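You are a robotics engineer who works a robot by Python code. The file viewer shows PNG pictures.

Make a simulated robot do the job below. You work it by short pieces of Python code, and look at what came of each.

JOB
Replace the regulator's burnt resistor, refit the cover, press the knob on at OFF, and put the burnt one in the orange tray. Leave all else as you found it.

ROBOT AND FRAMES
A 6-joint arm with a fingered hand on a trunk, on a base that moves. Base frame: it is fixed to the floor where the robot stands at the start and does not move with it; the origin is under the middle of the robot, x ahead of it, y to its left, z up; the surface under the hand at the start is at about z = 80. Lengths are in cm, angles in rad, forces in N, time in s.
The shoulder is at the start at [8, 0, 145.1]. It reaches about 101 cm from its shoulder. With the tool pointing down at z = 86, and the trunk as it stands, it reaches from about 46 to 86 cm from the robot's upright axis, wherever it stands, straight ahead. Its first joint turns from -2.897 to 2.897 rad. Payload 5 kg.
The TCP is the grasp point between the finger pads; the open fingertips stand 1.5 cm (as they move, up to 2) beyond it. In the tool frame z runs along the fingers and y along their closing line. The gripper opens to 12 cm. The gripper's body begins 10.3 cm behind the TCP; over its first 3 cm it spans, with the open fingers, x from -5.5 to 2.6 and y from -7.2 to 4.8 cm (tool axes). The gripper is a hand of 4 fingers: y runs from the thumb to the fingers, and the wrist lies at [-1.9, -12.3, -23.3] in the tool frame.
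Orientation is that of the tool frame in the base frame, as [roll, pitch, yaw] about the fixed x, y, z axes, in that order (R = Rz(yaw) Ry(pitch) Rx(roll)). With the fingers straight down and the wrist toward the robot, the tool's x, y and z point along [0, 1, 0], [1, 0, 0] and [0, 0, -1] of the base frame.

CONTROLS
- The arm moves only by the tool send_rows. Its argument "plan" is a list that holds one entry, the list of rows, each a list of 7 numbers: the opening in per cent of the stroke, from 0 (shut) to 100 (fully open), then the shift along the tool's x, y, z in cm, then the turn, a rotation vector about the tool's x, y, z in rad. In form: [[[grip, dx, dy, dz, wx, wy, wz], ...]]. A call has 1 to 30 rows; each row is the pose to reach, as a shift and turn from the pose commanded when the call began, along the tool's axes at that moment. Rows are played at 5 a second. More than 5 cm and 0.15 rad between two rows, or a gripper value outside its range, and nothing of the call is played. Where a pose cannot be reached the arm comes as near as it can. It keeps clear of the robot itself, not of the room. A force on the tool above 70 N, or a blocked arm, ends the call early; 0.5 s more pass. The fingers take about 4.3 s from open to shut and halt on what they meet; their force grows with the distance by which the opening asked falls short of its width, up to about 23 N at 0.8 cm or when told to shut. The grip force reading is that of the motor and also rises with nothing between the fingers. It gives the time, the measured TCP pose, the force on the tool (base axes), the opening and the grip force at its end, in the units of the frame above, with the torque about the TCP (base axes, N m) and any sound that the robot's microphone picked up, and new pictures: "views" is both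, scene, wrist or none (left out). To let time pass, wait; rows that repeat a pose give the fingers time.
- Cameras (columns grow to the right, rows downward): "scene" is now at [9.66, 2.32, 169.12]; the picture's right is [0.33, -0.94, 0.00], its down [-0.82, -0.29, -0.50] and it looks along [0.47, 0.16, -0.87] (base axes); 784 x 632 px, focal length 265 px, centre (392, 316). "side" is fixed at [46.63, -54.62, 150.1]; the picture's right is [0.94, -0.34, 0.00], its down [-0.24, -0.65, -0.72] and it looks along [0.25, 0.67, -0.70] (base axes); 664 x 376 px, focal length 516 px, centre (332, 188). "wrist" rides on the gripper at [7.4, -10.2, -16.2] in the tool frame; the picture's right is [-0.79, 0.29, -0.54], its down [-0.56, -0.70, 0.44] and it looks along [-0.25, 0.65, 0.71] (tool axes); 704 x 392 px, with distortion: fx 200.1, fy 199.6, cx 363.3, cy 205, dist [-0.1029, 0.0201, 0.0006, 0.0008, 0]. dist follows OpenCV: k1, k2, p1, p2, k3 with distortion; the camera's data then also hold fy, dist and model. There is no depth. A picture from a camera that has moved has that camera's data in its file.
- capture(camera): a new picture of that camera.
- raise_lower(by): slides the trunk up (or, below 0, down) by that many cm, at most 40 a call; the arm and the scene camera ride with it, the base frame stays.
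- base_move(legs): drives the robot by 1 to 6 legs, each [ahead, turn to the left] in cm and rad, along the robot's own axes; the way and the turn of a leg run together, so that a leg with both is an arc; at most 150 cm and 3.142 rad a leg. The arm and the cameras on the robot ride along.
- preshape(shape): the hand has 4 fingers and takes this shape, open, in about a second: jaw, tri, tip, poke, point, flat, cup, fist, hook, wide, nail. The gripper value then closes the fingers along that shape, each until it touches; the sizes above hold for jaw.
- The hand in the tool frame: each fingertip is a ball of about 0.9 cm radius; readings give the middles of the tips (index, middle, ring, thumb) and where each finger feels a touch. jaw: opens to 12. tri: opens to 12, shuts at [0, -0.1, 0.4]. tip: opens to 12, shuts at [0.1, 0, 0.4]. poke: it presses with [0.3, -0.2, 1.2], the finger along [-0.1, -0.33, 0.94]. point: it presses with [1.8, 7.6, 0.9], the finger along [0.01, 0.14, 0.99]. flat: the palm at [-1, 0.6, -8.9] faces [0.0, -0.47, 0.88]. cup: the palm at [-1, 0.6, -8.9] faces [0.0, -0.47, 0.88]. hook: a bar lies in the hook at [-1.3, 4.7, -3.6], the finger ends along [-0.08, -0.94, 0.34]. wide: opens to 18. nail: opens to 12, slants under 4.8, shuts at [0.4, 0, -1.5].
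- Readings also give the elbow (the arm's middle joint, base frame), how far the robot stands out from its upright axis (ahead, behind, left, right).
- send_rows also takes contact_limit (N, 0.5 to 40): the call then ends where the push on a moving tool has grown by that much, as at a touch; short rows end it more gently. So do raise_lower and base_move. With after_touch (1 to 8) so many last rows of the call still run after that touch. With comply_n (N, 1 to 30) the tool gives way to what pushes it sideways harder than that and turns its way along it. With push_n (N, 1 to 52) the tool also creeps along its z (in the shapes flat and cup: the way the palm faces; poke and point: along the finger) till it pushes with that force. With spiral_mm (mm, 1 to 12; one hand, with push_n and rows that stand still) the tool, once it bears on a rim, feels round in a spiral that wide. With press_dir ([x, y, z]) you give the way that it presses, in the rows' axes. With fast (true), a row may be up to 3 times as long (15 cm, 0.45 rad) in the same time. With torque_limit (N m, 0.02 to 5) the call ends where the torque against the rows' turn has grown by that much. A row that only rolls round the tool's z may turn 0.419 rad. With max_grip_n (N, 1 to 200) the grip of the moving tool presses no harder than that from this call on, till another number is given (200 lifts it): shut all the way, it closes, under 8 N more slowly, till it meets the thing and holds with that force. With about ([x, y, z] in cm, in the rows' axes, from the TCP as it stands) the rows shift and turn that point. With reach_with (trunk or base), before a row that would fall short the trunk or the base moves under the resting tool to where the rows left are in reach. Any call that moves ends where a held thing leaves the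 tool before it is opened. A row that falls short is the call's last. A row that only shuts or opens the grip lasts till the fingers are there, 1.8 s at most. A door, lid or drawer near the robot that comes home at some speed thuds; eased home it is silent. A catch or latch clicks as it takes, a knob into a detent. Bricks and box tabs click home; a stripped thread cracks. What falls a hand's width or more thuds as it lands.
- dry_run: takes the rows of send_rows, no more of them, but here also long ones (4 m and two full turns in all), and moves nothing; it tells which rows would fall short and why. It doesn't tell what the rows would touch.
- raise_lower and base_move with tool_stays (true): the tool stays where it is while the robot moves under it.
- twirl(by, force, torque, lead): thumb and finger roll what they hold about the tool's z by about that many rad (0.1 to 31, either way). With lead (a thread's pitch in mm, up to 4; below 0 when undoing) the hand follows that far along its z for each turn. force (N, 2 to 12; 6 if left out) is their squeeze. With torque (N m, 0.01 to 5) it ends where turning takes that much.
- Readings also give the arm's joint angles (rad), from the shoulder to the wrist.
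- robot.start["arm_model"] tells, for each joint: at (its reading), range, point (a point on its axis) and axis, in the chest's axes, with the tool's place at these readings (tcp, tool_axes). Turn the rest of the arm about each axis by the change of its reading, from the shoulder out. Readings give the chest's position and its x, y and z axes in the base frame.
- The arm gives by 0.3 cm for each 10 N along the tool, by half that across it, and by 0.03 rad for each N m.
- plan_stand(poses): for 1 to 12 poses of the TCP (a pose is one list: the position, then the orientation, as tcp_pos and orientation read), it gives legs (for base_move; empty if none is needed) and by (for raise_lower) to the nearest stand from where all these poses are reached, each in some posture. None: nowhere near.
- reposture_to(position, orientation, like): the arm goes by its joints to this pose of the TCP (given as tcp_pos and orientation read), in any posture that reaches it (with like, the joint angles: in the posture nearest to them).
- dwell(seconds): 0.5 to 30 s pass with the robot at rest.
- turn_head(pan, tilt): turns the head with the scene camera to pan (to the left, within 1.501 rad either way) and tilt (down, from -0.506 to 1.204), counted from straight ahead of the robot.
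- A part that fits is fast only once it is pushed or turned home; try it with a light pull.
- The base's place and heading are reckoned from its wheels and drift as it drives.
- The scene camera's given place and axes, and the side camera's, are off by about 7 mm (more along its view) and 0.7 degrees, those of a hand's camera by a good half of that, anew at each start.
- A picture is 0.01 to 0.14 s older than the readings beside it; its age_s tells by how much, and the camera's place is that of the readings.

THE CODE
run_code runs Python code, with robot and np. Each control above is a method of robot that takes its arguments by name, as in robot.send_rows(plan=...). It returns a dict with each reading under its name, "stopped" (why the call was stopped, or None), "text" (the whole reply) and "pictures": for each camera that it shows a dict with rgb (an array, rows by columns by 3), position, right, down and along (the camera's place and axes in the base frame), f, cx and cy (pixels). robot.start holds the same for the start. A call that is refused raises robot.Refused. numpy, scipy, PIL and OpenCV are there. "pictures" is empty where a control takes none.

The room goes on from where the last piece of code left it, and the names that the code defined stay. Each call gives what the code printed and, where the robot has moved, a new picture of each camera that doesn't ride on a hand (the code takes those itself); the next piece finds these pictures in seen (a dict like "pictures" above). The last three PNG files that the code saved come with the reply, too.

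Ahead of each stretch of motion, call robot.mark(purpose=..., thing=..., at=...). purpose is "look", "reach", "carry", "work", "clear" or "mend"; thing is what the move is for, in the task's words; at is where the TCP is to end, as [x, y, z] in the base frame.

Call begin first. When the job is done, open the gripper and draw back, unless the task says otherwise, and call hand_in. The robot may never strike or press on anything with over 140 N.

Request:
begin()

```text
The code runs in /workdir/runs/start0.
time: 0.0
tcp_pos: [57.78, 14.34, 100.02]
orientation: [3.141, -0.001, 1.571]
ft_force: [0.5, 0.2, 0.4]
wrist_torque: [-0.02, -0.01, -0.02]
gripper_width: 11.95
finger_force: 0.1
shape: jaw
fingertips: [[0.76, 6.77, 0.44], [-1.35, 7.0, 0.46], [-3.67, 6.91, -0.05], [0.0, -6.88, 0.15]]
joint angles: [-0.319, 0.159, 0.0, 2.073, -0.19, -1.611, 0.25]
elbow: [17.86, 3.05, 105.5]
trunk travel left (down, up): [-73.0, 11.0]
robot x, y, heading: [0.14, 0.17, 0.001]
stands out: [67.0, 29.6, 33.8, 33.8]
chest position: [-0.02, 0.09, 145.14]
chest axes: [[1.0, 0.0, -0.0001], [0.0, 1.0, 0.0], [0.0001, 0.0, 1.0]]
head pan, tilt: [0.337, 1.051]
at 0 s; pictures: scene, side
```

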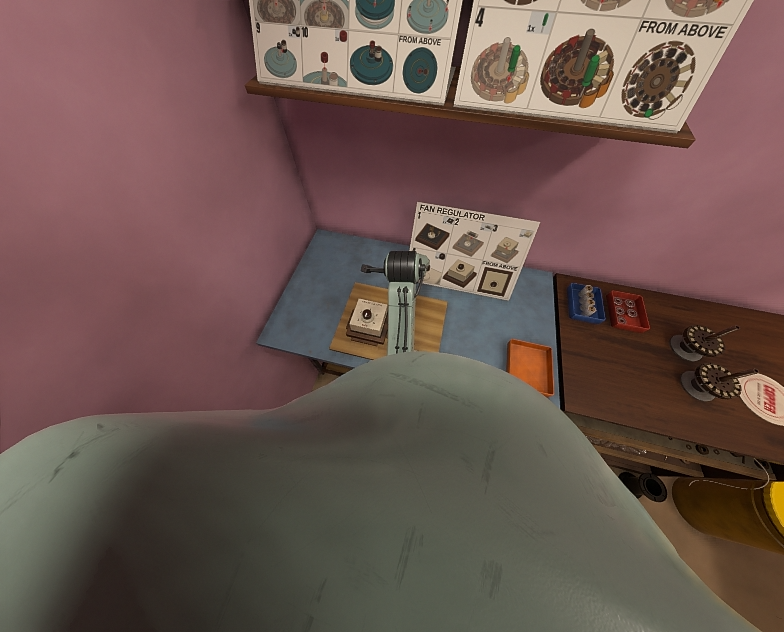

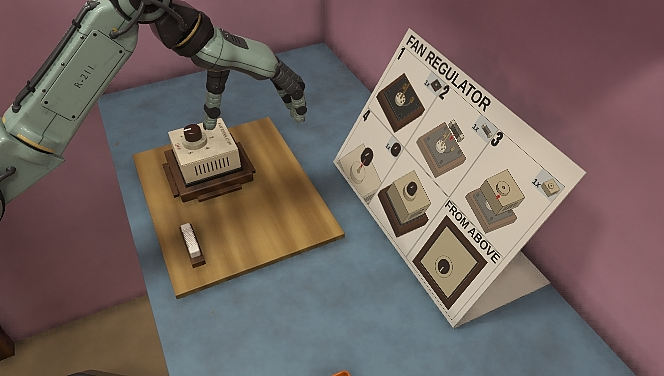

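```python
from PIL import Image
import cv2, json
print(robot.start.keys())
print(robot.start['text'])
print(robot.start['arm_model'])
P={c:robot.capture(camera=c) for c in ['scene','side','wrist']}
for c in P:
    p=P[c]['pictures'][c]
    print(c,{k:v for k,v in p.items() if k!='rgb'}, p['rgb'].shape)
def crop(p,box,s,name):
    im=Image.fromarray(p['rgb']).crop(box)
    im=im.resize((int(im.width*s),int(im.height*s)),Image.LANCZOS); im.save(name)
sc=P['scene']['pictures']['scene']; sd=P['side']['pictures']['side']; wr=P['wrist']['pictures']['wrist']
crop(sd,(320,10,600,340),4,'a.png')
crop(sd,(120,90,360,310),5,'b.png')
crop(wr,(0,0,704,392),2,'c.png')
```

```text
dict_keys(['stopped', 'text', 'time', 'tcp_pos', 'orientation', 'ft_force', 'wrist_torque', 'gripper_width', 'finger_force', 'shape', 'fingertips', 'joint angles', 'elbow', 'trunk travel left (down, up)', 'robot x, y, heading', 'stands out', 'chest position', 'chest axes', 'head pan, tilt', 'pictures', 'arm_model'])
time: 0.0
tcp_pos: [57.78, 14.34, 100.02]
orientation: [3.141, -0.001, 1.571]
ft_force: [0.5, 0.2, 0.4]
wrist_torque: [-0.02, -0.01, -0.02]
gripper_width: 11.95
finger_force: 0.1
shape: jaw
fingertips: [[0.76, 6.77, 0.44], [-1.35, 7.0, 0.46], [-3.67, 6.91, -0.05], [0.0, -6.88, 0.15]]
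joint angles: [-0.319, 0.159, 0.0, 2.073, -0.19, -1.611, 0.25]
elbow: [17.86, 3.05, 105.5]
trunk travel left (down, up): [-73.0, 11.0]
robot x, y, heading: [0.14, 0.17, 0.001]
stands out: [67.0, 29.6, 33.8, 33.8]
chest position: [-0.02, 0.09, 145.14]
chest axes: [[1.0, 0.0, -0.0001], [0.0, 1.0, 0.0], [0.0001, 0.0, 1.0]]
head pan, tilt: [0.337, 1.051]
{'at': [-0.3187, 0.1597, 0.0, 2.07293, -0.18954, -1.61059, 0.24993], 'range': [[-2.86234, 2.86234], [-1.15192, 2.16421], [0.0, 0.0], [0.03491, 2.56563], [-2.86234, 2.86234], [-2.00713, 2.00713], [-3.00197, 3.00197]], 'point': [[7.99, -0.01, 10.51], [7.99, -0.01, 0.01], [9.84, 0.6, -12.05], [17.77, 3.22, -39.57], [28.18, 6.65, -35.94], [45.49, 12.37, -21.74], [49.7, 12.37, -27.33]], 'axis': [[0.0001, 0.0, -1.0], [0.3133, -0.9497, 0.0], [0.0, 0.0, 0.0], [0.3133, -0.9497, 0.0], [0.7492, 0.2471, 0.6145], [0.1977, -0.9689, 0.1487], [0.6018, 0.0002, -0.7987]], 'slides': [False, False, False, False, False, False, False], 'tcp': [57.78, 14.32, -45.04], 'tool_axes': [[-0.0001, 1.0, 0.0002], [1.0, 0.0001, 0.0], [0.0, 0.0002, -1.0]]}
scene {'position': array([  9.66,   2.32, 169.12]), 'right': array([ 0.3298, -0.944 ,  0.    ]), 'down': array([-0.8193, -0.2863, -0.4968]), 'along': array([ 0.469 ,  0.1638, -0.8679]), 'f': 265.1, 'cx': 392.0, 'cy': 316.0, 'age_s': 0.082} (632, 784, 3)
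side {'position': array([ 46.63, -54.62, 150.1 ]), 'right': array([ 0.9387, -0.3448,  0.    ]), 'down': array([-0.2397, -0.6525, -0.7189]), 'along': array([ 0.2478,  0.6748, -0.6952]), 'f': 516.5, 'cx': 332.0, 'cy': 188.0, 'age_s': 0.083} (376, 664, 3)
wrist {'position': array([ 47.6 ,  21.64, 116.19]), 'right': array([ 0.2878, -0.7889,  0.543 ]), 'down': array([-0.6994, -0.5604, -0.4436]), 'along': array([ 0.6543, -0.252 , -0.7131]), 'f': 200.1, 'cx': 363.3, 'cy': 205.0, 'fy': 199.6, 'dist': array([-0.1029,  0.0201,  0.0006,  0.0008,  0.    ]), 'model': 'radial', 'age_s': 0.075} (392, 704, 3)
at 0 s; pictures: a.png, b.png, c.png
```

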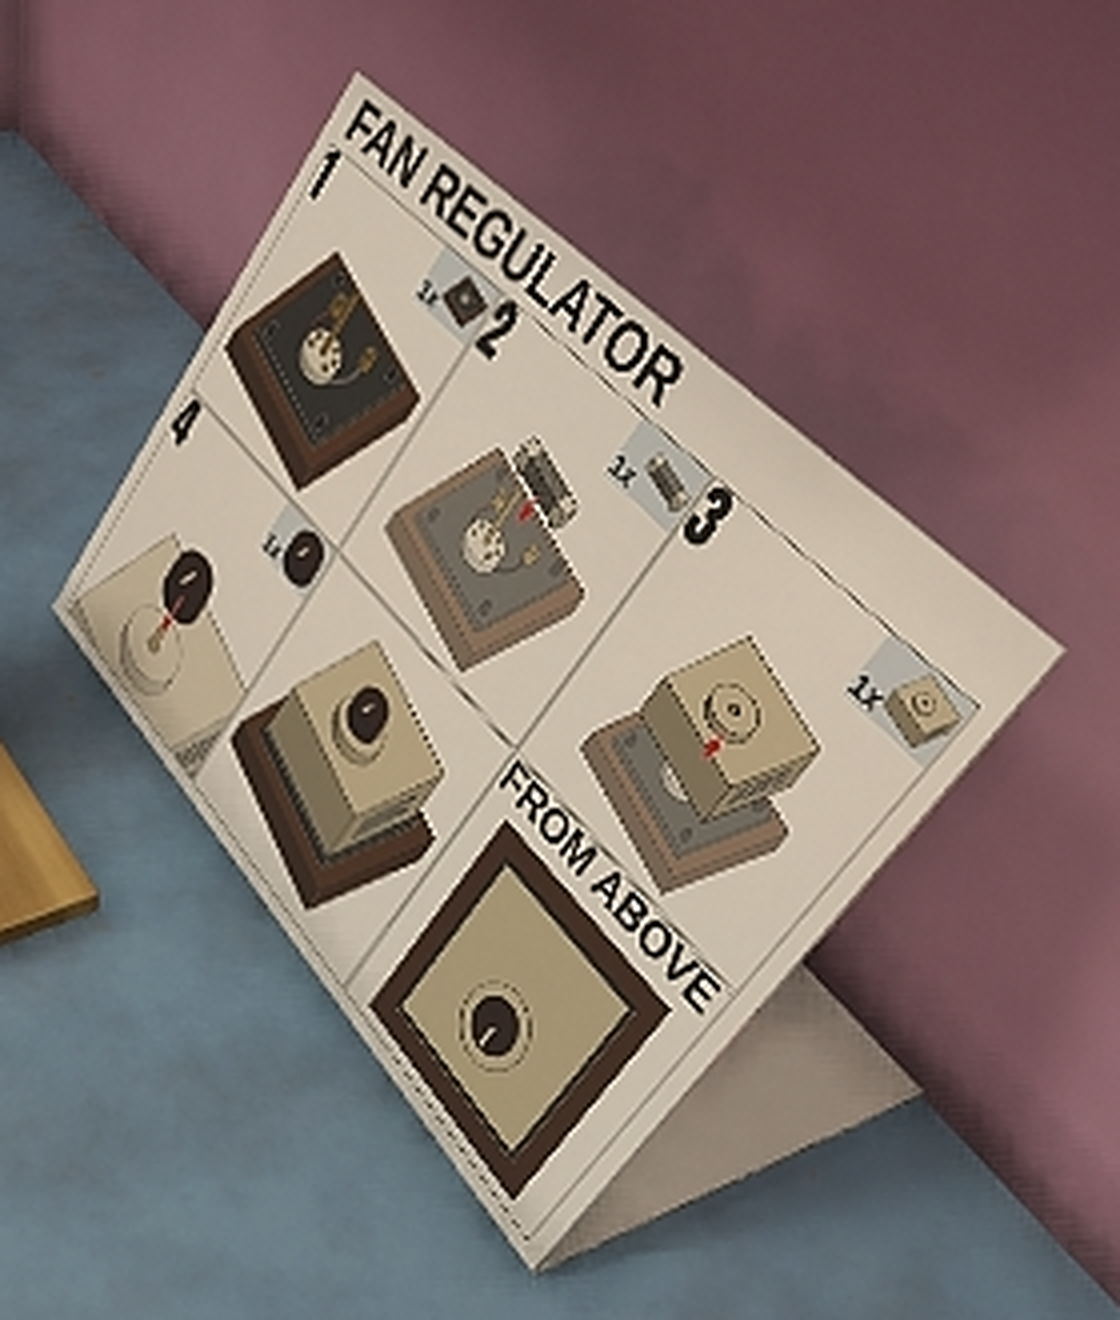

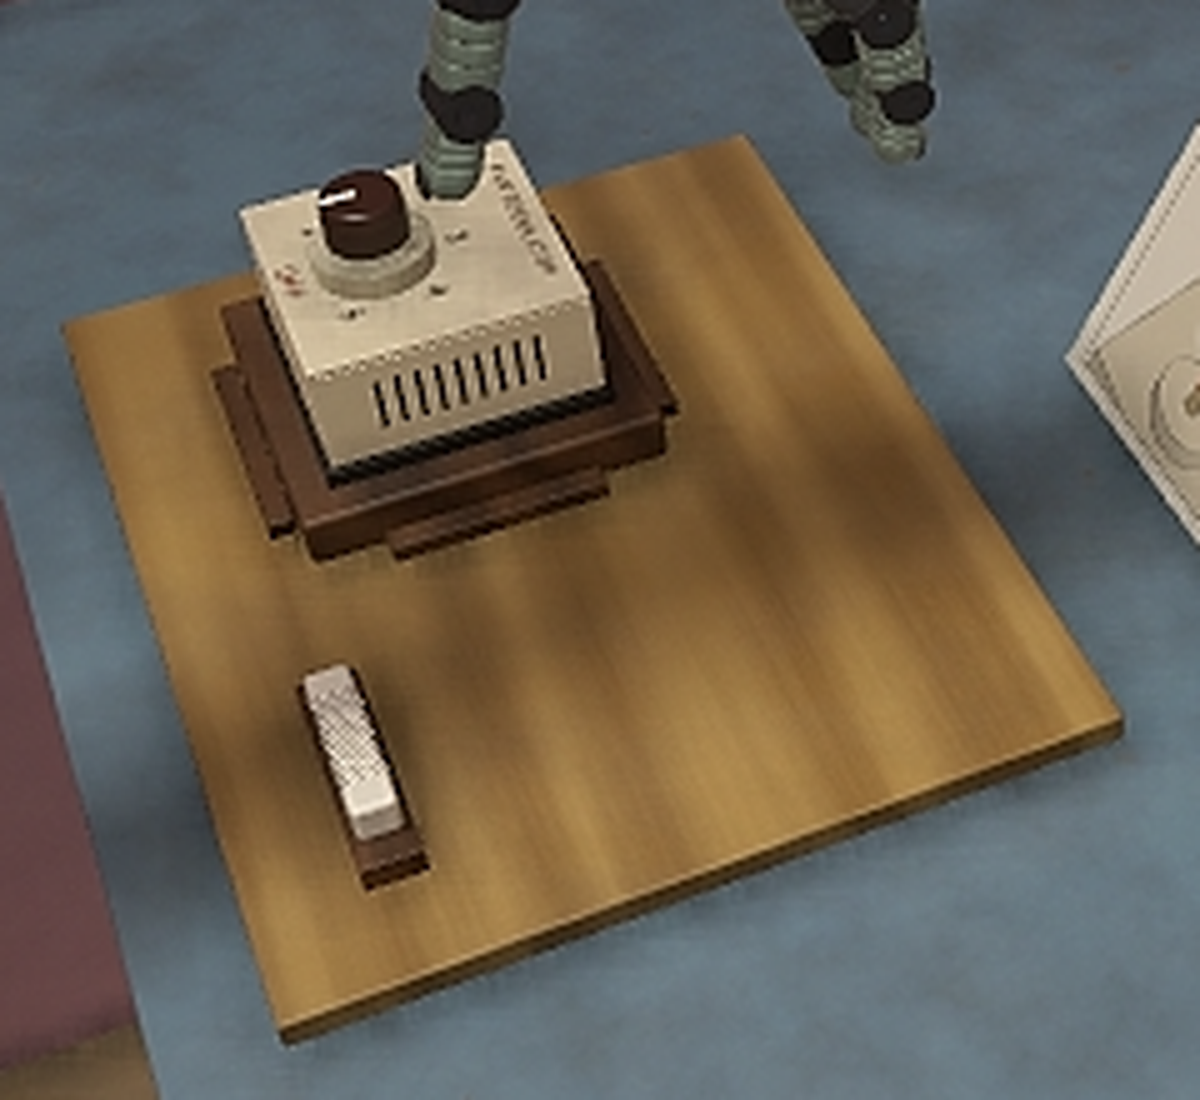

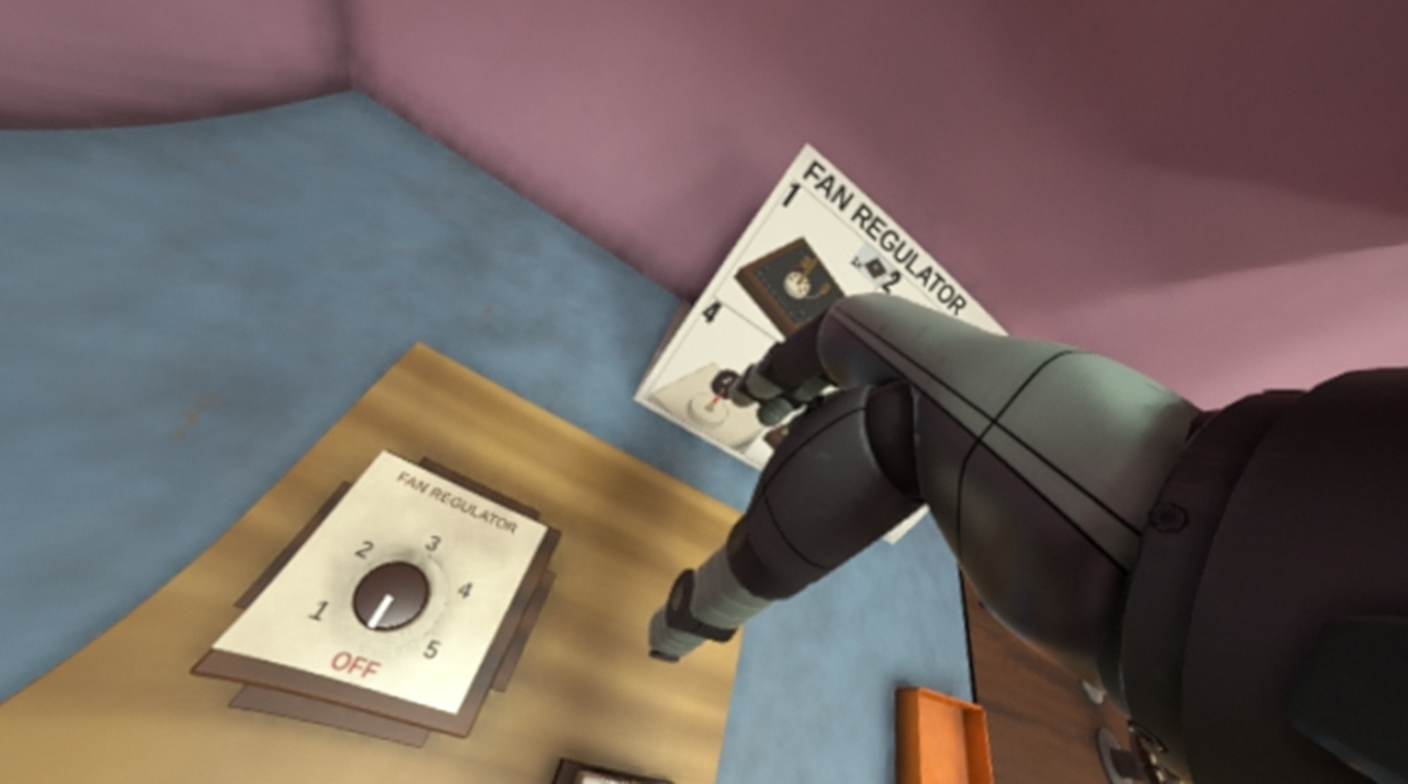

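```python
from PIL import ImageDraw
def cap(c,n=1):
    ps=[robot.capture(camera=c)['pictures'][c] for _ in range(n)]
    p=dict(ps[-1]); p['rgb']=np.mean([q['rgb'].astype(float) for q in ps],0).round().astype(np.uint8); return p
def zoom(p,box,s,name,pts=None,step=10):
    im=Image.fromarray(p['rgb']).crop(box)
    im=im.resize((int(im.width*s),int(im.height*s)),Image.BICUBIC)
    d=ImageDraw.Draw(im)
    for x in range((box[0]//step+1)*step,box[2],step):
        X=(x-box[0])*s; d.line([(X,0),(X,8)],fill=(255,255,0)); d.text((X+2,8),str(x),fill=(255,255,0))
    for y in range((box[1]//step+1)*step,box[3],step):
        Y=(y-box[1])*s; d.line([(0,Y),(8,Y)],fill=(255,255,0)); d.text((10,Y-5),str(y),fill=(255,255,0))
    if pts is not None:
        for q in pts:
            X=(q[0]-box[0])*s;Y=(q[1]-box[1])*s
            d.line([(X-5,Y),(X+5,Y)],fill=(0,255,0)); d.line([(X,Y-5),(X,Y+5)],fill=(0,255,0))
    im.save(name)
sc=cap('scene',4); sd=cap('side',4); wr=cap('wrist',4)
S0=dict(sc=sc,sd=sd,wr=wr)
zoom(sc,(320,270,460,370),9,'a.png')
zoom(sd,(150,105,280,215),9,'b.png')
zoom(wr,(80,200,350,392),5,'c.png')
```

```text
at 0 s; pictures: a.png, b.png, c.png
```

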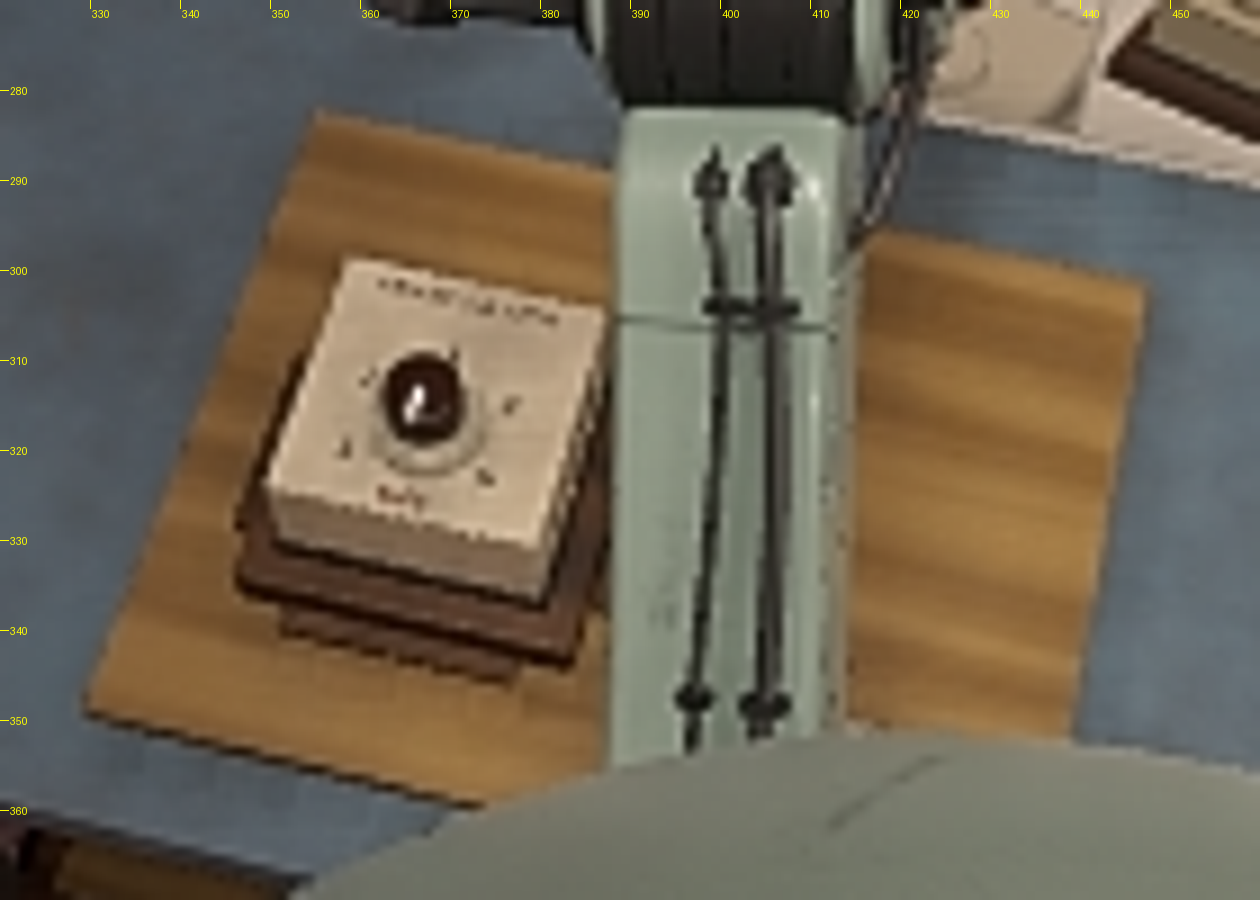

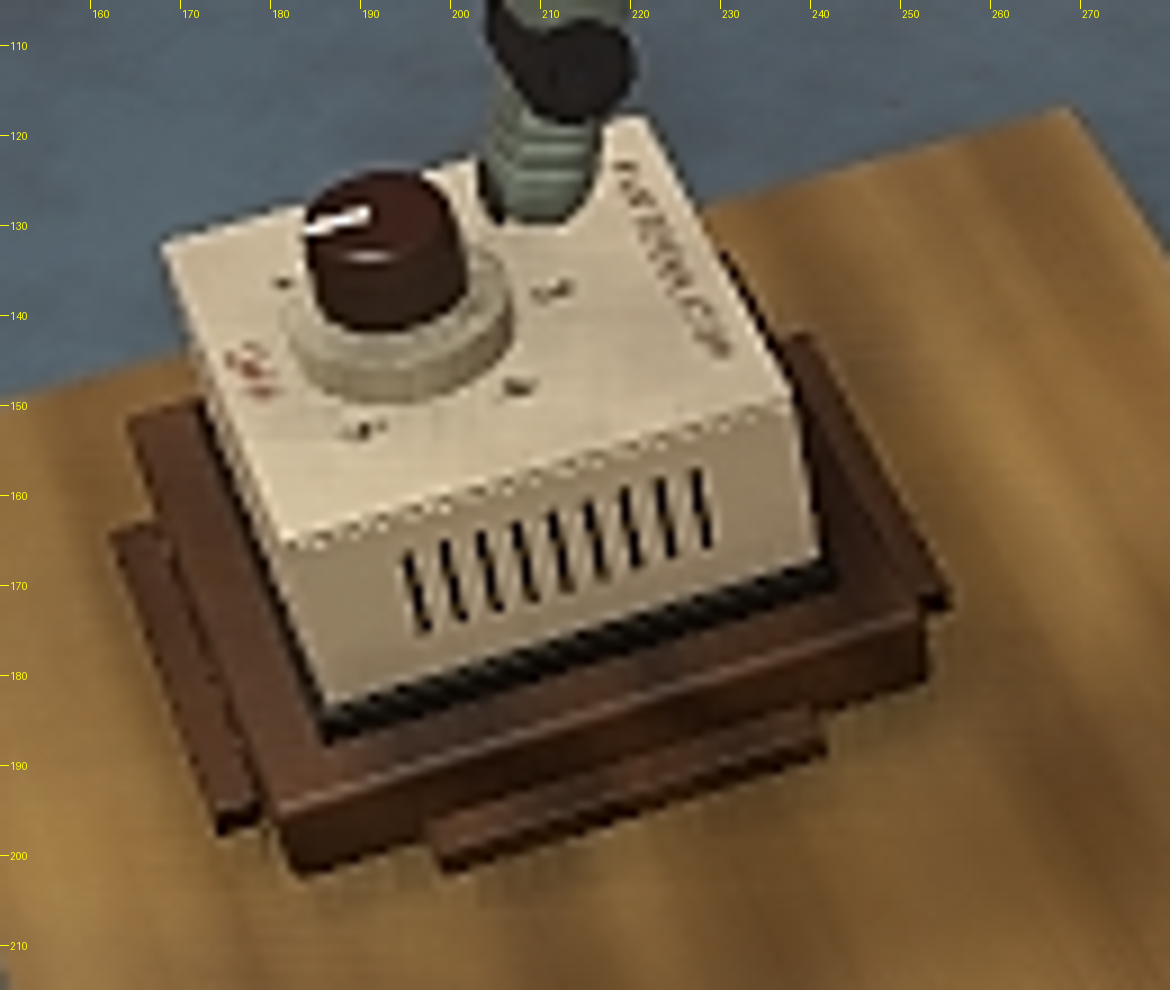

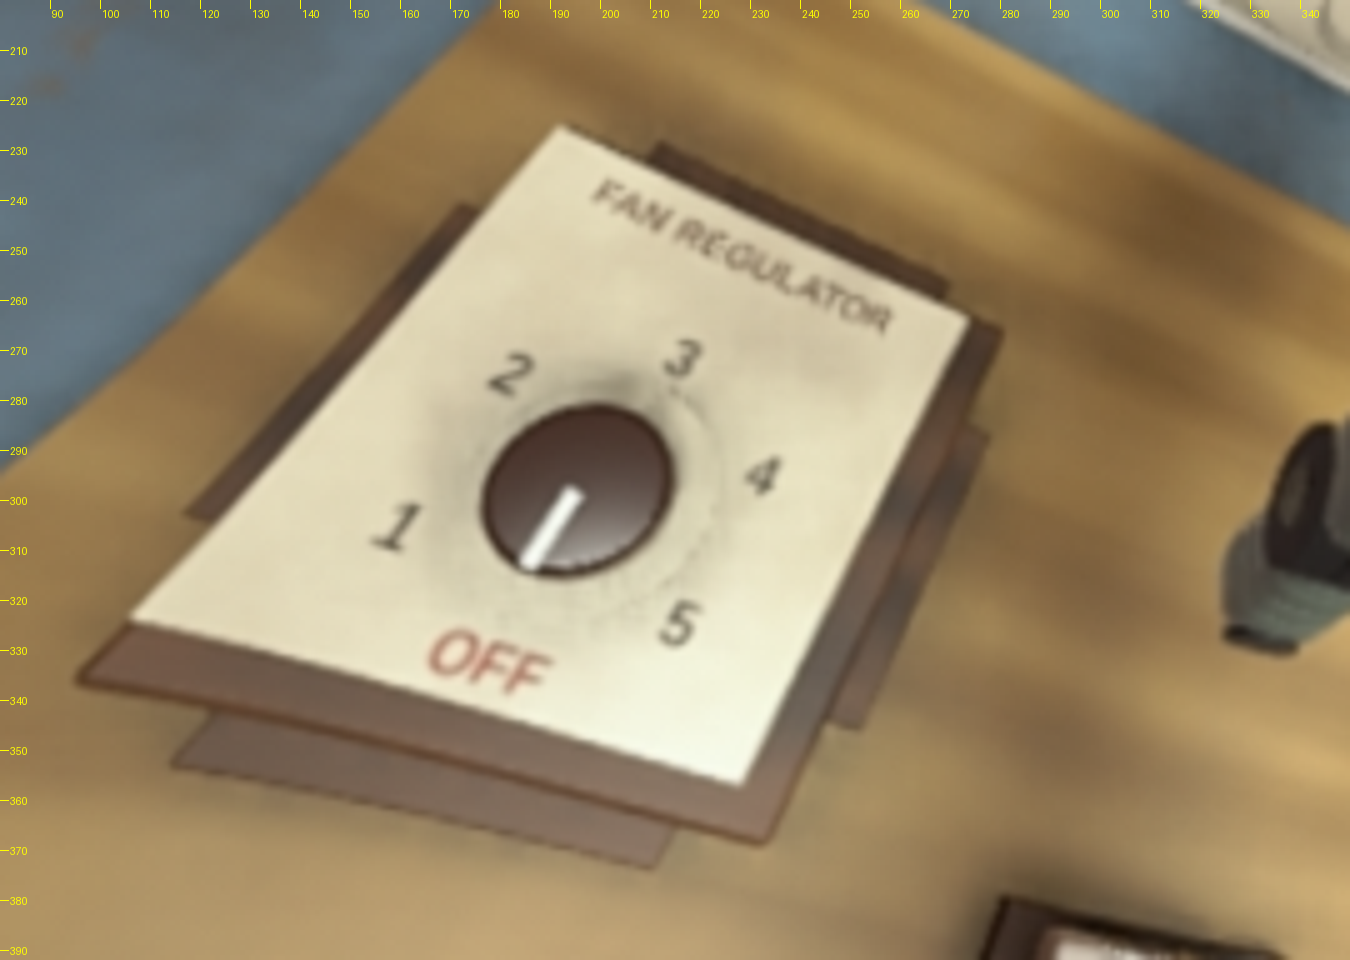

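```python
from scipy.spatial.transform import Rotation as Rot
from scipy.optimize import least_squares
np.set_printoptions(precision=3,suppress=True,linewidth=150)
def camR(p): 
    M=np.array([p['right'],p['down'],p['along']]).T
    u,s,v=np.linalg.svd(M); return u@v
def Kmat(p): return np.array([[p['f'],0,p['cx']],[0,p.get('fy',p['f']),p['cy']],[0,0,1.]])
def ray(p,uv):
    if 'dist' in p:
        x=cv2.undistortPointsIter(np.array([[uv]],float),Kmat(p),np.array(p['dist']),None,None,(3,100,1e-9))[0,0]
    else: x=[(uv[0]-p['cx'])/p['f'],(uv[1]-p['cy'])/p['f']]
    d=camR(p)@np.array([x[0],x[1],1.]); return np.array(p['position'],float),d/np.linalg.norm(d)
def proj(p,X):
    X=np.atleast_2d(np.array(X,float)); c=(X-p['position'])@camR(p)
    uv=cv2.projectPoints(c,np.zeros(3),np.zeros(3),Kmat(p),np.array(p.get('dist',np.zeros(5)),float))[0][:,0]
    return uv
def onz(p,uv,z):
    o,d=ray(p,uv); return o+d*(z-o[2])/d[2]
def tri(obs):
    A=np.zeros((3,3));b=np.zeros(3);rs=[]
    for p,uv in obs:
        o,d=ray(p,uv); M=np.eye(3)-np.outer(d,d);A+=M;b+=M@o;rs.append((o,M))
    X=np.linalg.solve(A,b); return X,np.array([np.linalg.norm(M@(X-o)) for o,M in rs])
def Z(box,s): return lambda x,y:(box[0]+x/s,box[1]+y/s)
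a=Z((320,270),9);b=Z((150,105),9);c=Z((80,200),5)
F={'NL':(a(265,487),b(161,246),c(129,619)),'NR':(a(540,544),b(287,546),c(742,786)),'FR':(a(607,308),b(792,396),c(971,318)),'FL':(a(347,257),b(643,115),c(559,123)),
'knob':(a(420,387),b(371,213),c(575,490)),'knobtip':(a(411,418),b(305,231),c(527,570)),'3':(a(455,355),b(553,292),c(683,358)),'4':(a(511,405),b(518,387),c(763,477)),'5':(a(485,478),b(364,431),c(680,624)),'OFF':(a(402,497),b(252,371),c(489,663)),'1':(a(346,449),b(283,283),c(398,528)),
'baseNR':(a(575,655),b(275,812),c(768,843)),'baseNL':(a(236,575),b(128,421),c(75,681))}
for k,v in F.items():
    print(k,tri(list(zip([sc,sd,wr],v))),tri([(sd,v[1]),(wr,v[2])]))
b2=Z((120,90),5)
print('board FL',tri([(sc,a(316,110)),(sd,b(1068,106)),(wr,(209,171))]))
print('board FR',tri([(sc,a(1147,285)),(sd,b2(1124,718))]))
print('board NL',tri([(sc,a(84,706)),(sd,b2(63,325))]))
```

```text
NL (array([44.278, 29.485, 89.773]), array([0.559, 0.374, 0.339])) (array([44.047, 29.53 , 89.323]), array([0.165, 0.165]))
NR (array([45.361, 19.11 , 89.652]), array([0.605, 0.398, 0.487])) (array([45.064, 19.188, 89.112]), array([0.225, 0.225]))
FR (array([55.734, 20.167, 89.615]), array([0.795, 0.345, 0.583])) (array([55.483, 20.192, 89.095]), array([0.2, 0.2]))
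FL (array([54.724, 30.635, 89.629]), array([0.702, 0.291, 0.535])) (array([54.522, 30.685, 89.16 ]), array([0.218, 0.218]))
knob (array([48.504, 24.737, 92.94 ]), array([0.601, 0.371, 0.424])) (array([48.279, 24.796, 92.44 ]), array([0.188, 0.188]))
knobtip (array([47.156, 24.536, 93.007]), array([0.588, 0.386, 0.422])) (array([46.919, 24.594, 92.503]), array([0.204, 0.204]))
3 (array([51.749, 24.982, 89.846]), array([0.694, 0.371, 0.527])) (array([51.512, 25.141, 89.228]), array([0.203, 0.203]))
4 (array([50.45 , 22.147, 89.821]), array([0.644, 0.351, 0.532])) (array([50.211, 22.225, 89.287]), array([0.244, 0.244]))
5 (array([47.311, 21.93 , 89.751]), array([0.561, 0.358, 0.417])) (array([47.079, 21.955, 89.286]), array([0.197, 0.197]))
OFF (array([45.484, 24.467, 89.91 ]), array([0.566, 0.385, 0.373])) (array([45.246, 24.484, 89.444]), array([0.18, 0.18]))
1 (array([46.637, 27.253, 89.864]), array([0.621, 0.439, 0.292])) (array([46.383, 27.364, 89.294]), array([0.065, 0.065]))
baseNR (array([43.879, 17.396, 84.27 ]), array([0.506, 0.324, 0.38 ])) (array([43.609, 17.502, 83.792]), array([0.129, 0.129]))
baseNL (array([42.612, 30.816, 84.459]), array([0.6  , 0.424, 0.348])) (array([42.332, 30.927, 83.897]), array([0.164, 0.164]))
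board FL (array([65.611, 37.718, 82.159]), array([0.917, 0.207, 0.773]))
board FR (array([69.454,  0.301, 82.053]), array([0.426, 0.426]))
board NL (array([36.545, 35.132, 81.851]), array([0.463, 0.463]))
at 0 s; pictures: none, as the robot has not moved
```

```python
st=robot.start
def Rof(r): return Rot.from_euler('xyz',r['orientation']).as_matrix()
def tipsW(r): return np.array(r['tcp_pos'])+np.array(r['fingertips'])@Rof(r).T
def ball(p,X,rad=0.9,n=24):
    d=X-p['position']; d/=np.linalg.norm(d); u=np.cross(d,[0.3,0.5,0.8]);u/=np.linalg.norm(u);v=np.cross(d,u)
    t=np.linspace(0,2*np.pi,n,endpoint=False)
    return proj(p,X+rad*(np.outer(np.cos(t),u)+np.outer(np.sin(t),v)))
def tippts(p,r): return np.vstack([ball(p,X,n=12) for X in tipsW(r)]+[proj(p,tipsW(r))])
zoom(wr,(300,150,460,350),6,'a.png',tippts(wr,st))
zoom(sd,(180,50,330,150),8,'b.png',tippts(sd,st))
zoom(sd,(165,210,225,280),14,'c.png')
for n,uv in dict(bNR=b2(280,1033),bFR=b2(1124,718),bNL=b2(63,325),bFL=b2(743,135)).items(): print(n,onz(sd,uv,81.7))
print('sheet',onz(sd,(333,162),80.3),onz(sd,(454,328),80.3),tri([(sd,(409.5,27.5)),(sc,(417,203)),(wr,(404,72))]))
for uv in [(508,339),(551,347),(554,395)]: print('tray',onz(sc,uv,83))
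print(onz(wr,(449,344),83),onz(wr,(492,353),83))
```

```text
bNR [39.673 -2.754 81.7  ]
bFR [69.165  0.257 81.7  ]
bNL [36.174 34.892 81.7  ]
bFL [65.62  37.923 81.7  ]
sheet [74.352 20.265 80.3  ] [ 78.36  -21.957  80.3  ] (array([ 89.287,  20.856, 106.856]), array([0.288, 0.594, 0.546]))
tray [ 60.921 -23.593  83.   ]
tray [ 62.768 -38.219  83.   ]
tray [ 45.807 -39.929  83.   ]
[ 58.675 -21.376  83.   ] [ 61.431 -39.142  83.   ]
at 0 s; pictures: a.png, b.png, c.png
```

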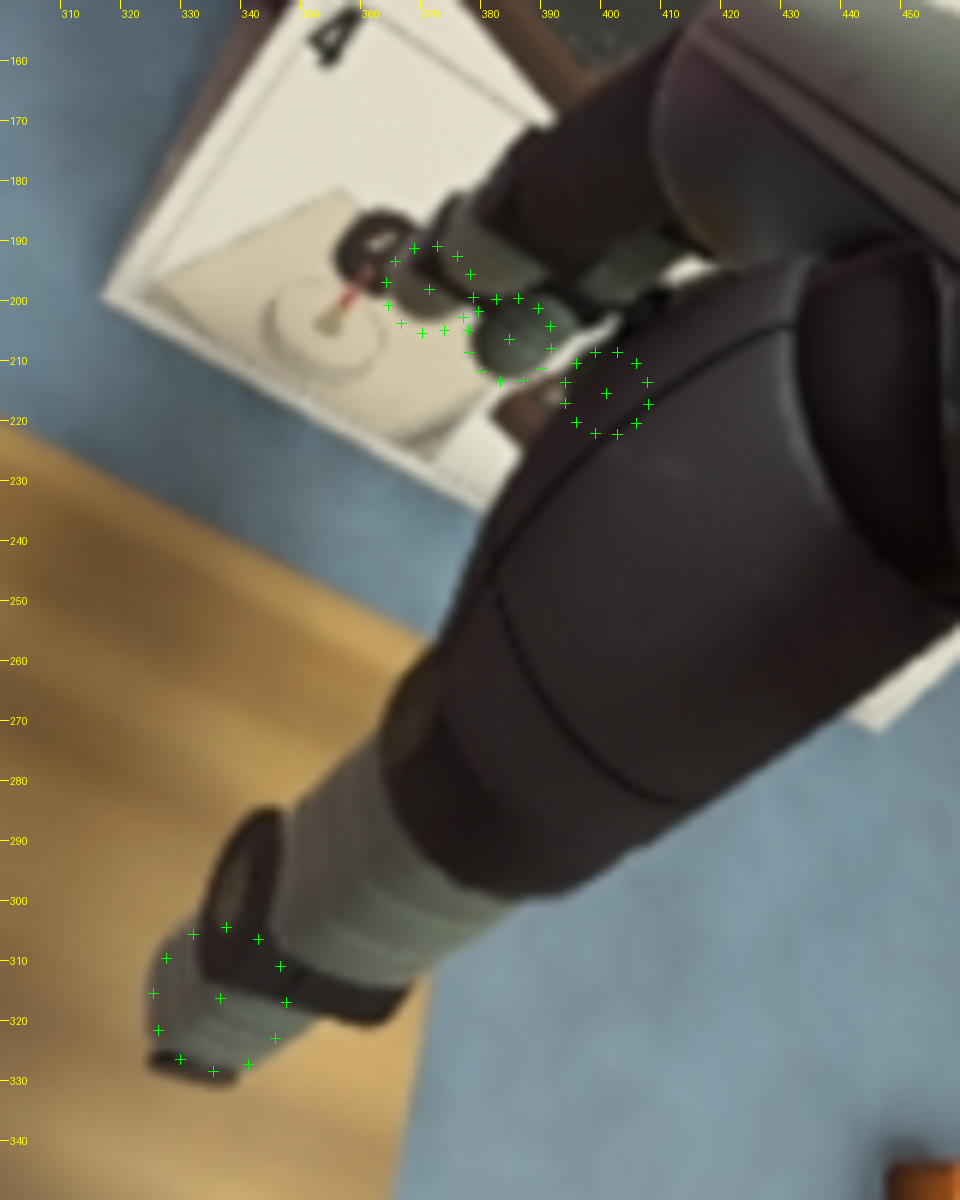

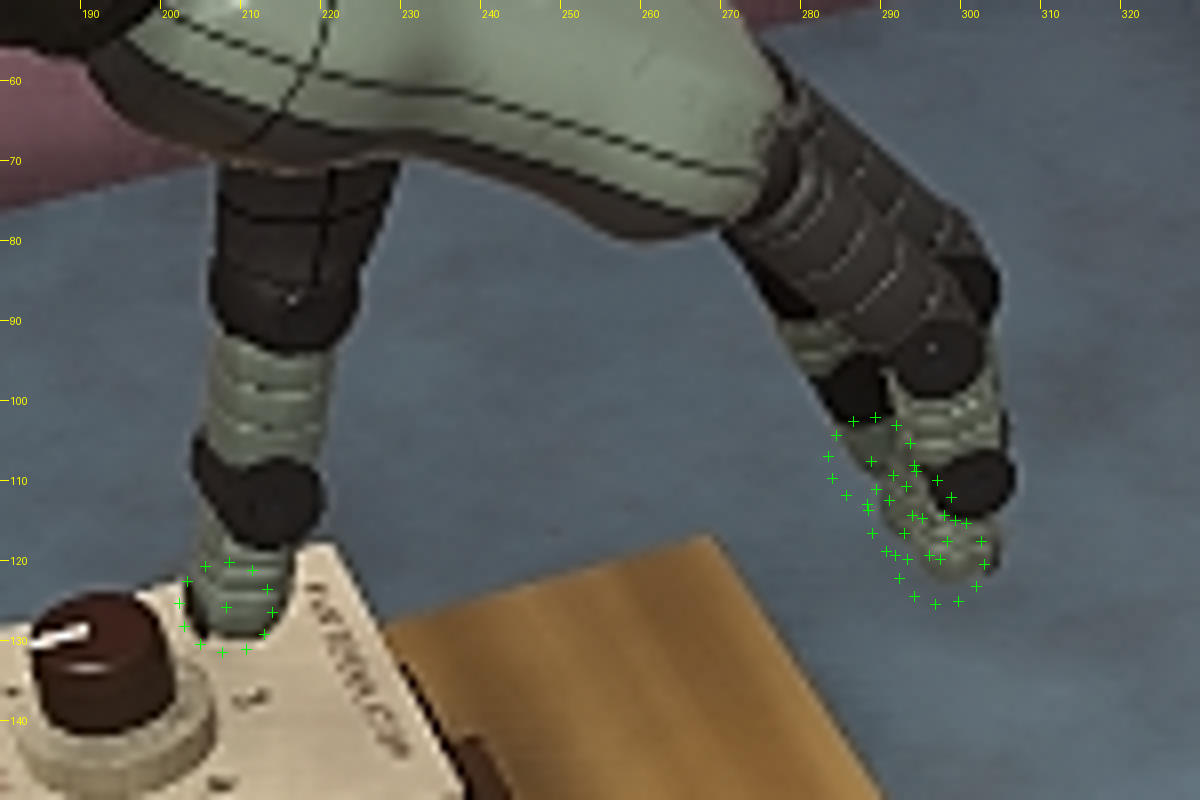

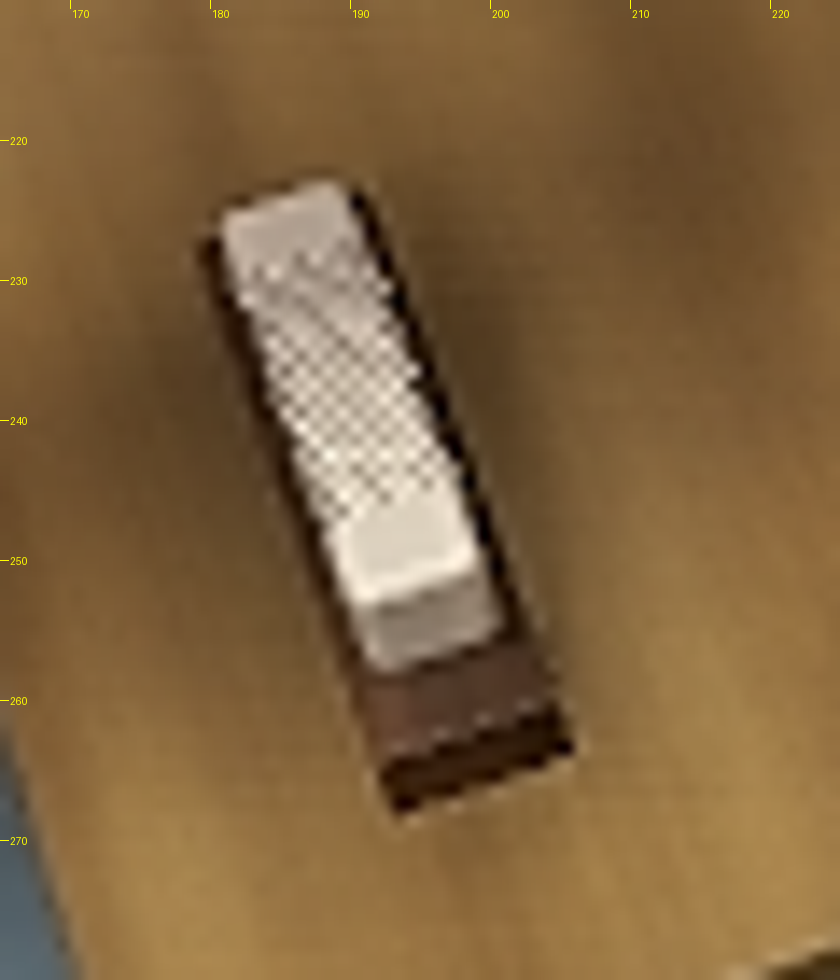

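```python
YAW=np.radians(5.85)
def Rdown(yaw=YAW): return Rot.from_euler('xyz',[np.pi,0,np.pi/2+yaw]).as_matrix()
ex=np.array([np.cos(YAW),np.sin(YAW),0]); ey=np.array([-np.sin(YAW),np.cos(YAW),0]); ez=np.array([0,0,1.])
c2=Z((165,210),14)
for z in (83.5,84,84.5):
    print(z,[onz(sd,c2(*u),z) for u in [(218,213),(337,178),(480,570),(356,606)]])
print('holder',[onz(sd,c2(*u),81.7) for u in [(395,816),(577,752)]])
print(tri([(sd,c2(360,185)),(wr,c(1003,897))]),tri([(sd,c2(337,178)),(wr,c(1057,935))]))
o=[np.pi,0,np.pi/2+YAW]
poses=[[48.3,24.8,92]+o,[50,25,88]+o,[50,25,99]+o,[43.5,5.5,84]+o,[43.5,5.5,93]+o,[61,8,85]+o,[53,-30,86,np.pi,0,np.pi/2-0.3]]
print(robot.plan_stand(poses=poses))
for p in poses: print(p[:3],robot.plan_stand(poses=[p])['text'])
```

```text
83.5 [array([42.649, 10.368, 83.5  ]), array([44.118, 10.447, 83.5  ]), array([44.718,  3.615, 83.5  ]), array([43.261,  3.575, 83.5  ])]
84 [array([42.679,  9.88 , 84.   ]), array([44.137,  9.959, 84.   ]), array([44.732,  3.178, 84.   ]), array([43.286,  3.138, 84.   ])]
84.5 [array([42.709,  9.392, 84.5  ]), array([44.156,  9.47 , 84.5  ]), array([44.746,  2.74 , 84.5  ]), array([43.312,  2.702, 84.5  ])]
holder [array([43.099,  1.838, 81.7  ]), array([45.271,  2.038, 81.7  ])]
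(array([44.174, 11.181, 82.549]), array([0.161, 0.161])) (array([43.98 ,  9.912, 84.072]), array([0.16, 0.16]))
{'stopped': None, 'text': 'legs: [[-7.5, 0.0]]\nby: 0.0', 'legs': [[-7.5, 0.0]], 'by': 0.0, 'pictures': {}}
[48.3, 24.8, 92] legs: []
by: 0.0
[50, 25, 88] legs: []
by: 0.0
[50, 25, 99] legs: []
by: 0.0
[43.5, 5.5, 84] legs: [[-7.5, 0.0]]
by: 0.0
[43.5, 5.5, 93] legs: []
by: -10.0
[61, 8, 85] legs: []
by: 0.0
[53, -30, 86] legs: []
by: 0.0
at 0 s; pictures: scene, side
```

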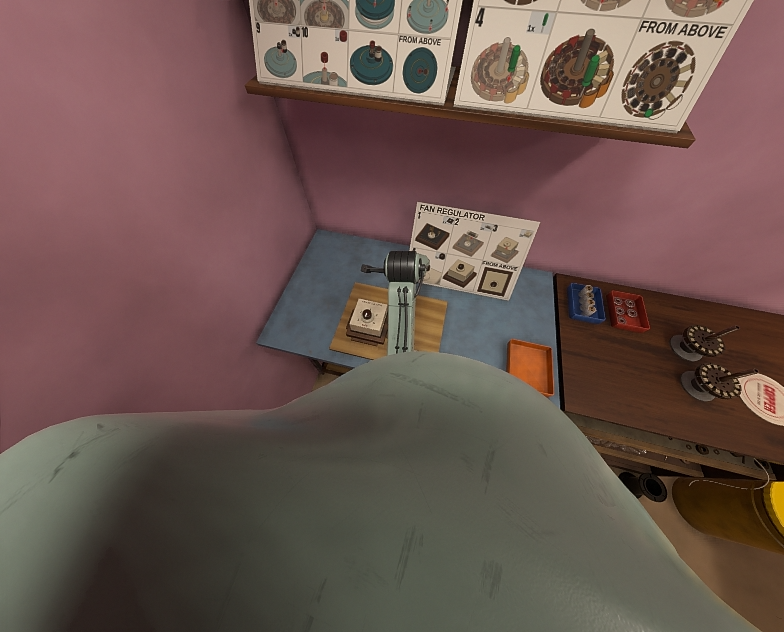

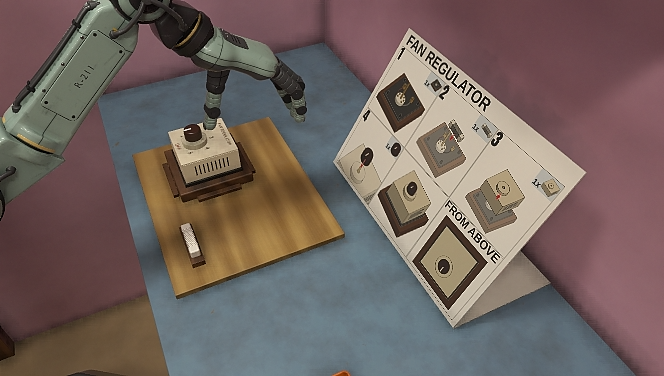

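```python
class S: pass
S.r=robot.start; S.p=np.array(st['tcp_pos'],float); S.R=Rof(st); S.g=100.
def rel(p,R,g,p0=None,R0=None):
    p0=S.p if p0 is None else p0; R0=S.R if R0 is None else R0
    return [float(g)]+[float(v) for v in R0.T@(np.array(p,float)-p0)]+[float(v) for v in Rot.from_matrix(R0.T@R).as_rotvec()]
for back in (0,7.5,9.5):
    for q in [[43.7,6.3,93],[43.7,6.3,83.5],[53,25,85.5],[50,25,100],[61,8,84],[61,8,99]]:
        r=robot.dry_run(plan=[[rel(np.array(q)+[back,0,0],Rdown(),100)]])
        print(back,q,r['text'].replace('\n',' | ')[:400])
```

```text
0 [43.7, 6.3, 93] would fall short: row 1 (row 1: the arm would meet the robot's body; short by 0.4 cm and 0.0 rad; the last pose is in reach with the trunk moved by -5.0 cm; with reach_with the robot looks for a place from which the rows are in reach) | fingertips at the last pose, as now bent (base frame): [[50.4, 7.8, 92.6], [50.7, 5.6, 92.5], [50.9, 3.4, 93.1], [36.8, 5.6, 92.9]]
0 [43.7, 6.3, 83.5] would fall short: row 1 (row 1: the arm would meet the robot's body; short by 3.1 cm and 0.017 rad; the last pose is in reach with the trunk moved by -15.0 cm; with reach_with the robot looks for a place from which the rows are in reach) | fingertips at the last pose, as now bent (base frame): [[50.4, 7.8, 83.1], [50.7, 5.6, 83.0], [50.9, 3.4, 83.6], [36.8, 5.6, 83.4]]
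0 [53, 25, 85.5] every row is in reach | fingertips at the last pose, as now bent (base frame): [[59.7, 26.5, 85.1], [60.0, 24.3, 85.0], [60.2, 22.1, 85.5], [46.1, 24.3, 85.3]]
0 [50, 25, 100] every row is in reach | fingertips at the last pose, as now bent (base frame): [[56.7, 26.5, 99.6], [57.0, 24.3, 99.5], [57.2, 22.1, 100.0], [43.1, 24.3, 99.8]]
0 [61, 8, 84] every row is in reach | fingertips at the last pose, as now bent (base frame): [[67.7, 9.4, 83.6], [68.0, 7.3, 83.5], [68.2, 5.1, 84.0], [54.1, 7.3, 83.8]]
0 [61, 8, 99] every row is in reach | fingertips at the last pose, as now bent (base frame): [[67.7, 9.5, 98.6], [68.0, 7.3, 98.5], [68.2, 5.1, 99.0], [54.1, 7.3, 98.8]]
7.5 [43.7, 6.3, 93] every row is in reach | fingertips at the last pose, as now bent (base frame): [[57.9, 7.8, 92.6], [58.2, 5.6, 92.5], [58.4, 3.4, 93.0], [44.3, 5.6, 92.8]]
7.5 [43.7, 6.3, 83.5] every row is in reach | fingertips at the last pose, as now bent (base frame): [[57.9, 7.7, 83.1], [58.2, 5.6, 83.0], [58.4, 3.4, 83.5], [44.3, 5.6, 83.3]]
7.5 [53, 25, 85.5] every row is in reach | fingertips at the last pose, as now bent (base frame): [[67.2, 26.4, 85.1], [67.5, 24.3, 85.0], [67.7, 22.1, 85.5], [53.6, 24.3, 85.3]]
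7.5 [50, 25, 100] every row is in reach | fingertips at the last pose, as now bent (base frame): [[64.2, 26.5, 99.6], [64.5, 24.3, 99.5], [64.7, 22.1, 100.0], [50.6, 24.3, 99.8]]
7.5 [61, 8, 84] every row is in reach | fingertips at the last pose, as now bent (base frame): [[75.2, 9.4, 83.6], [75.5, 7.3, 83.5], [75.7, 5.1, 84.0], [61.6, 7.3, 83.8]]
7.5 [61, 8, 99] every row is in reach | fingertips at the last pose, as now bent (base frame): [[75.2, 9.5, 98.6], [75.5, 7.3, 98.5], [75.7, 5.1, 99.0], [61.6, 7.3, 98.8]]
9.5 [43.7, 6.3, 93] every row is in reach | fingertips at the last pose, as now bent (base frame): [[59.9, 7.8, 92.6], [60.2, 5.6, 92.5], [60.4, 3.4, 93.0], [46.3, 5.6, 92.8]]
9.5 [43.7, 6.3, 83.5] every row is in reach | fingertips at the last pose, as now bent (base frame): [[59.9, 7.7, 83.1], [60.2, 5.6, 83.0], [60.4, 3.4, 83.5], [46.3, 5.6, 83.3]]
9.5 [53, 25, 85.5] every row is in reach | fingertips at the last pose, as now bent (base frame): [[69.2, 26.4, 85.1], [69.5, 24.3, 85.0], [69.7, 22.1, 85.5], [55.6, 24.3, 85.3]]
9.5 [50, 25, 100] every row is in reach | fingertips at the last pose, as now bent (base frame): [[66.2, 26.5, 99.6], [66.5, 24.3, 99.5], [66.7, 22.1, 100.0], [52.6, 24.3, 99.8]]
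9.5 [61, 8, 84] every row is in reach | fingertips at the last pose, as now bent (base frame): [[77.2, 9.4, 83.6], [77.5, 7.3, 83.5], [77.7, 5.1, 84.0], [63.6, 7.3, 83.8]]
9.5 [61, 8, 99] every row is in reach | fingertips at the last pose, as now bent (base frame): [[77.2, 9.5, 98.6], [77.5, 7.3, 98.5], [77.7, 5.1, 99.0], [63.6, 7.3, 98.8]]
at 0 s; pictures: scene, side
```

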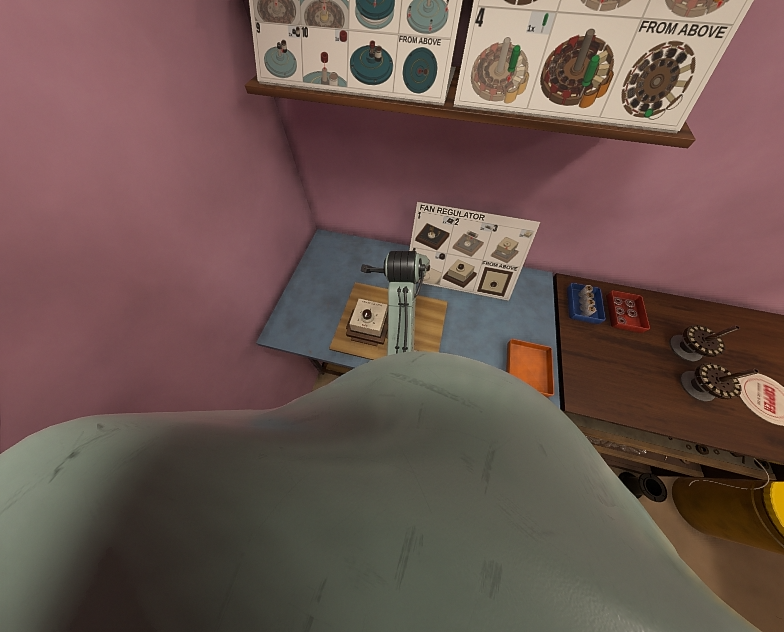

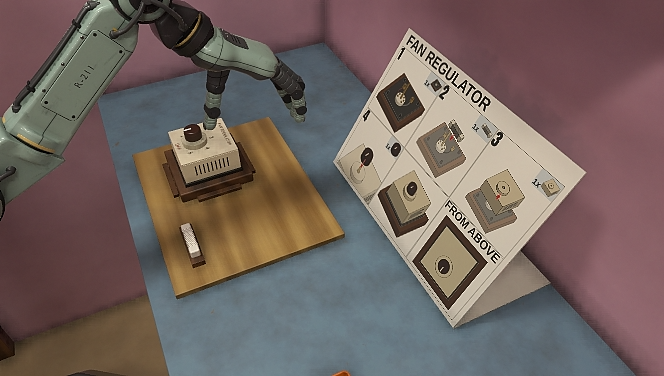

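```python
def sync(r):
    S.r=r; S.p=np.array(r['tcp_pos'],float); S.R=Rof(r)
def show(r):
    skip=('joint angles','elbow','trunk travel','robot x','stands out','chest','head pan')
    print(' | '.join(l for l in r['text'].split('\n') if not l.startswith(skip)))
robot.mark(purpose='reach',thing='knob',at=[48.3,24.8,91.9])
r=robot.base_move(legs=[[-9,0]]); print(r['text'])
r=robot.preshape(shape='tri'); sync(r); show(r)
W={}
def wcap(name,n=3):
    p=cap('wrist',n); p['r']=S.r; W[name]=p; return p
w=wcap('back')
zoom(w,(0,0,704,392),2,'a.png',tippts(w,r),step=50)
```

```text
time: 1.7
tcp_pos: [48.91, 14.4, 99.96]
orientation: [-3.141, -0.001, 1.573]
ft_force: [0.7, 0.2, 0.3]
wrist_torque: [-0.01, 0.02, -0.02]
gripper_width: 11.98
finger_force: 0.0
shape: jaw
fingertips: [[0.76, 6.77, 0.44], [-1.35, 7.0, 0.46], [-3.67, 6.91, -0.05], [-0.04, -7.04, 0.2]]
joint angles: [-0.319, 0.159, 0.0, 2.073, -0.19, -1.611, 0.25]
elbow: [8.92, 3.12, 105.69]
trunk travel left (down, up): [-73.0, 11.0]
robot x, y, heading: [-8.96, 0.31, 0.001]
stands out: [67.1, 29.6, 33.8, 33.8]
chest position: [-8.71, -0.03, 145.01]
chest axes: [[1.0, 0.0011, -0.001], [-0.0011, 1.0, 0.0], [0.001, 0.0, 1.0]]
head pan, tilt: [0.337, 1.051]
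time: 2.6 | tcp_pos: [48.92, 14.33, 99.97] | orientation: [3.141, -0.001, 1.573] | ft_force: [-0.3, 0.8, -0.4] | wrist_torque: [-0.01, -0.05, 0.03] | gripper_width: 11.86 | finger_force: 0.1 | shape: tri | fingertips: [[1.14, 6.78, 0.38], [-1.09, 6.9, 0.49], [-3.29, -0.9, -6.27], [-0.04, -7.04, 0.2]]
at 3 s; pictures: scene, side, a.png
```

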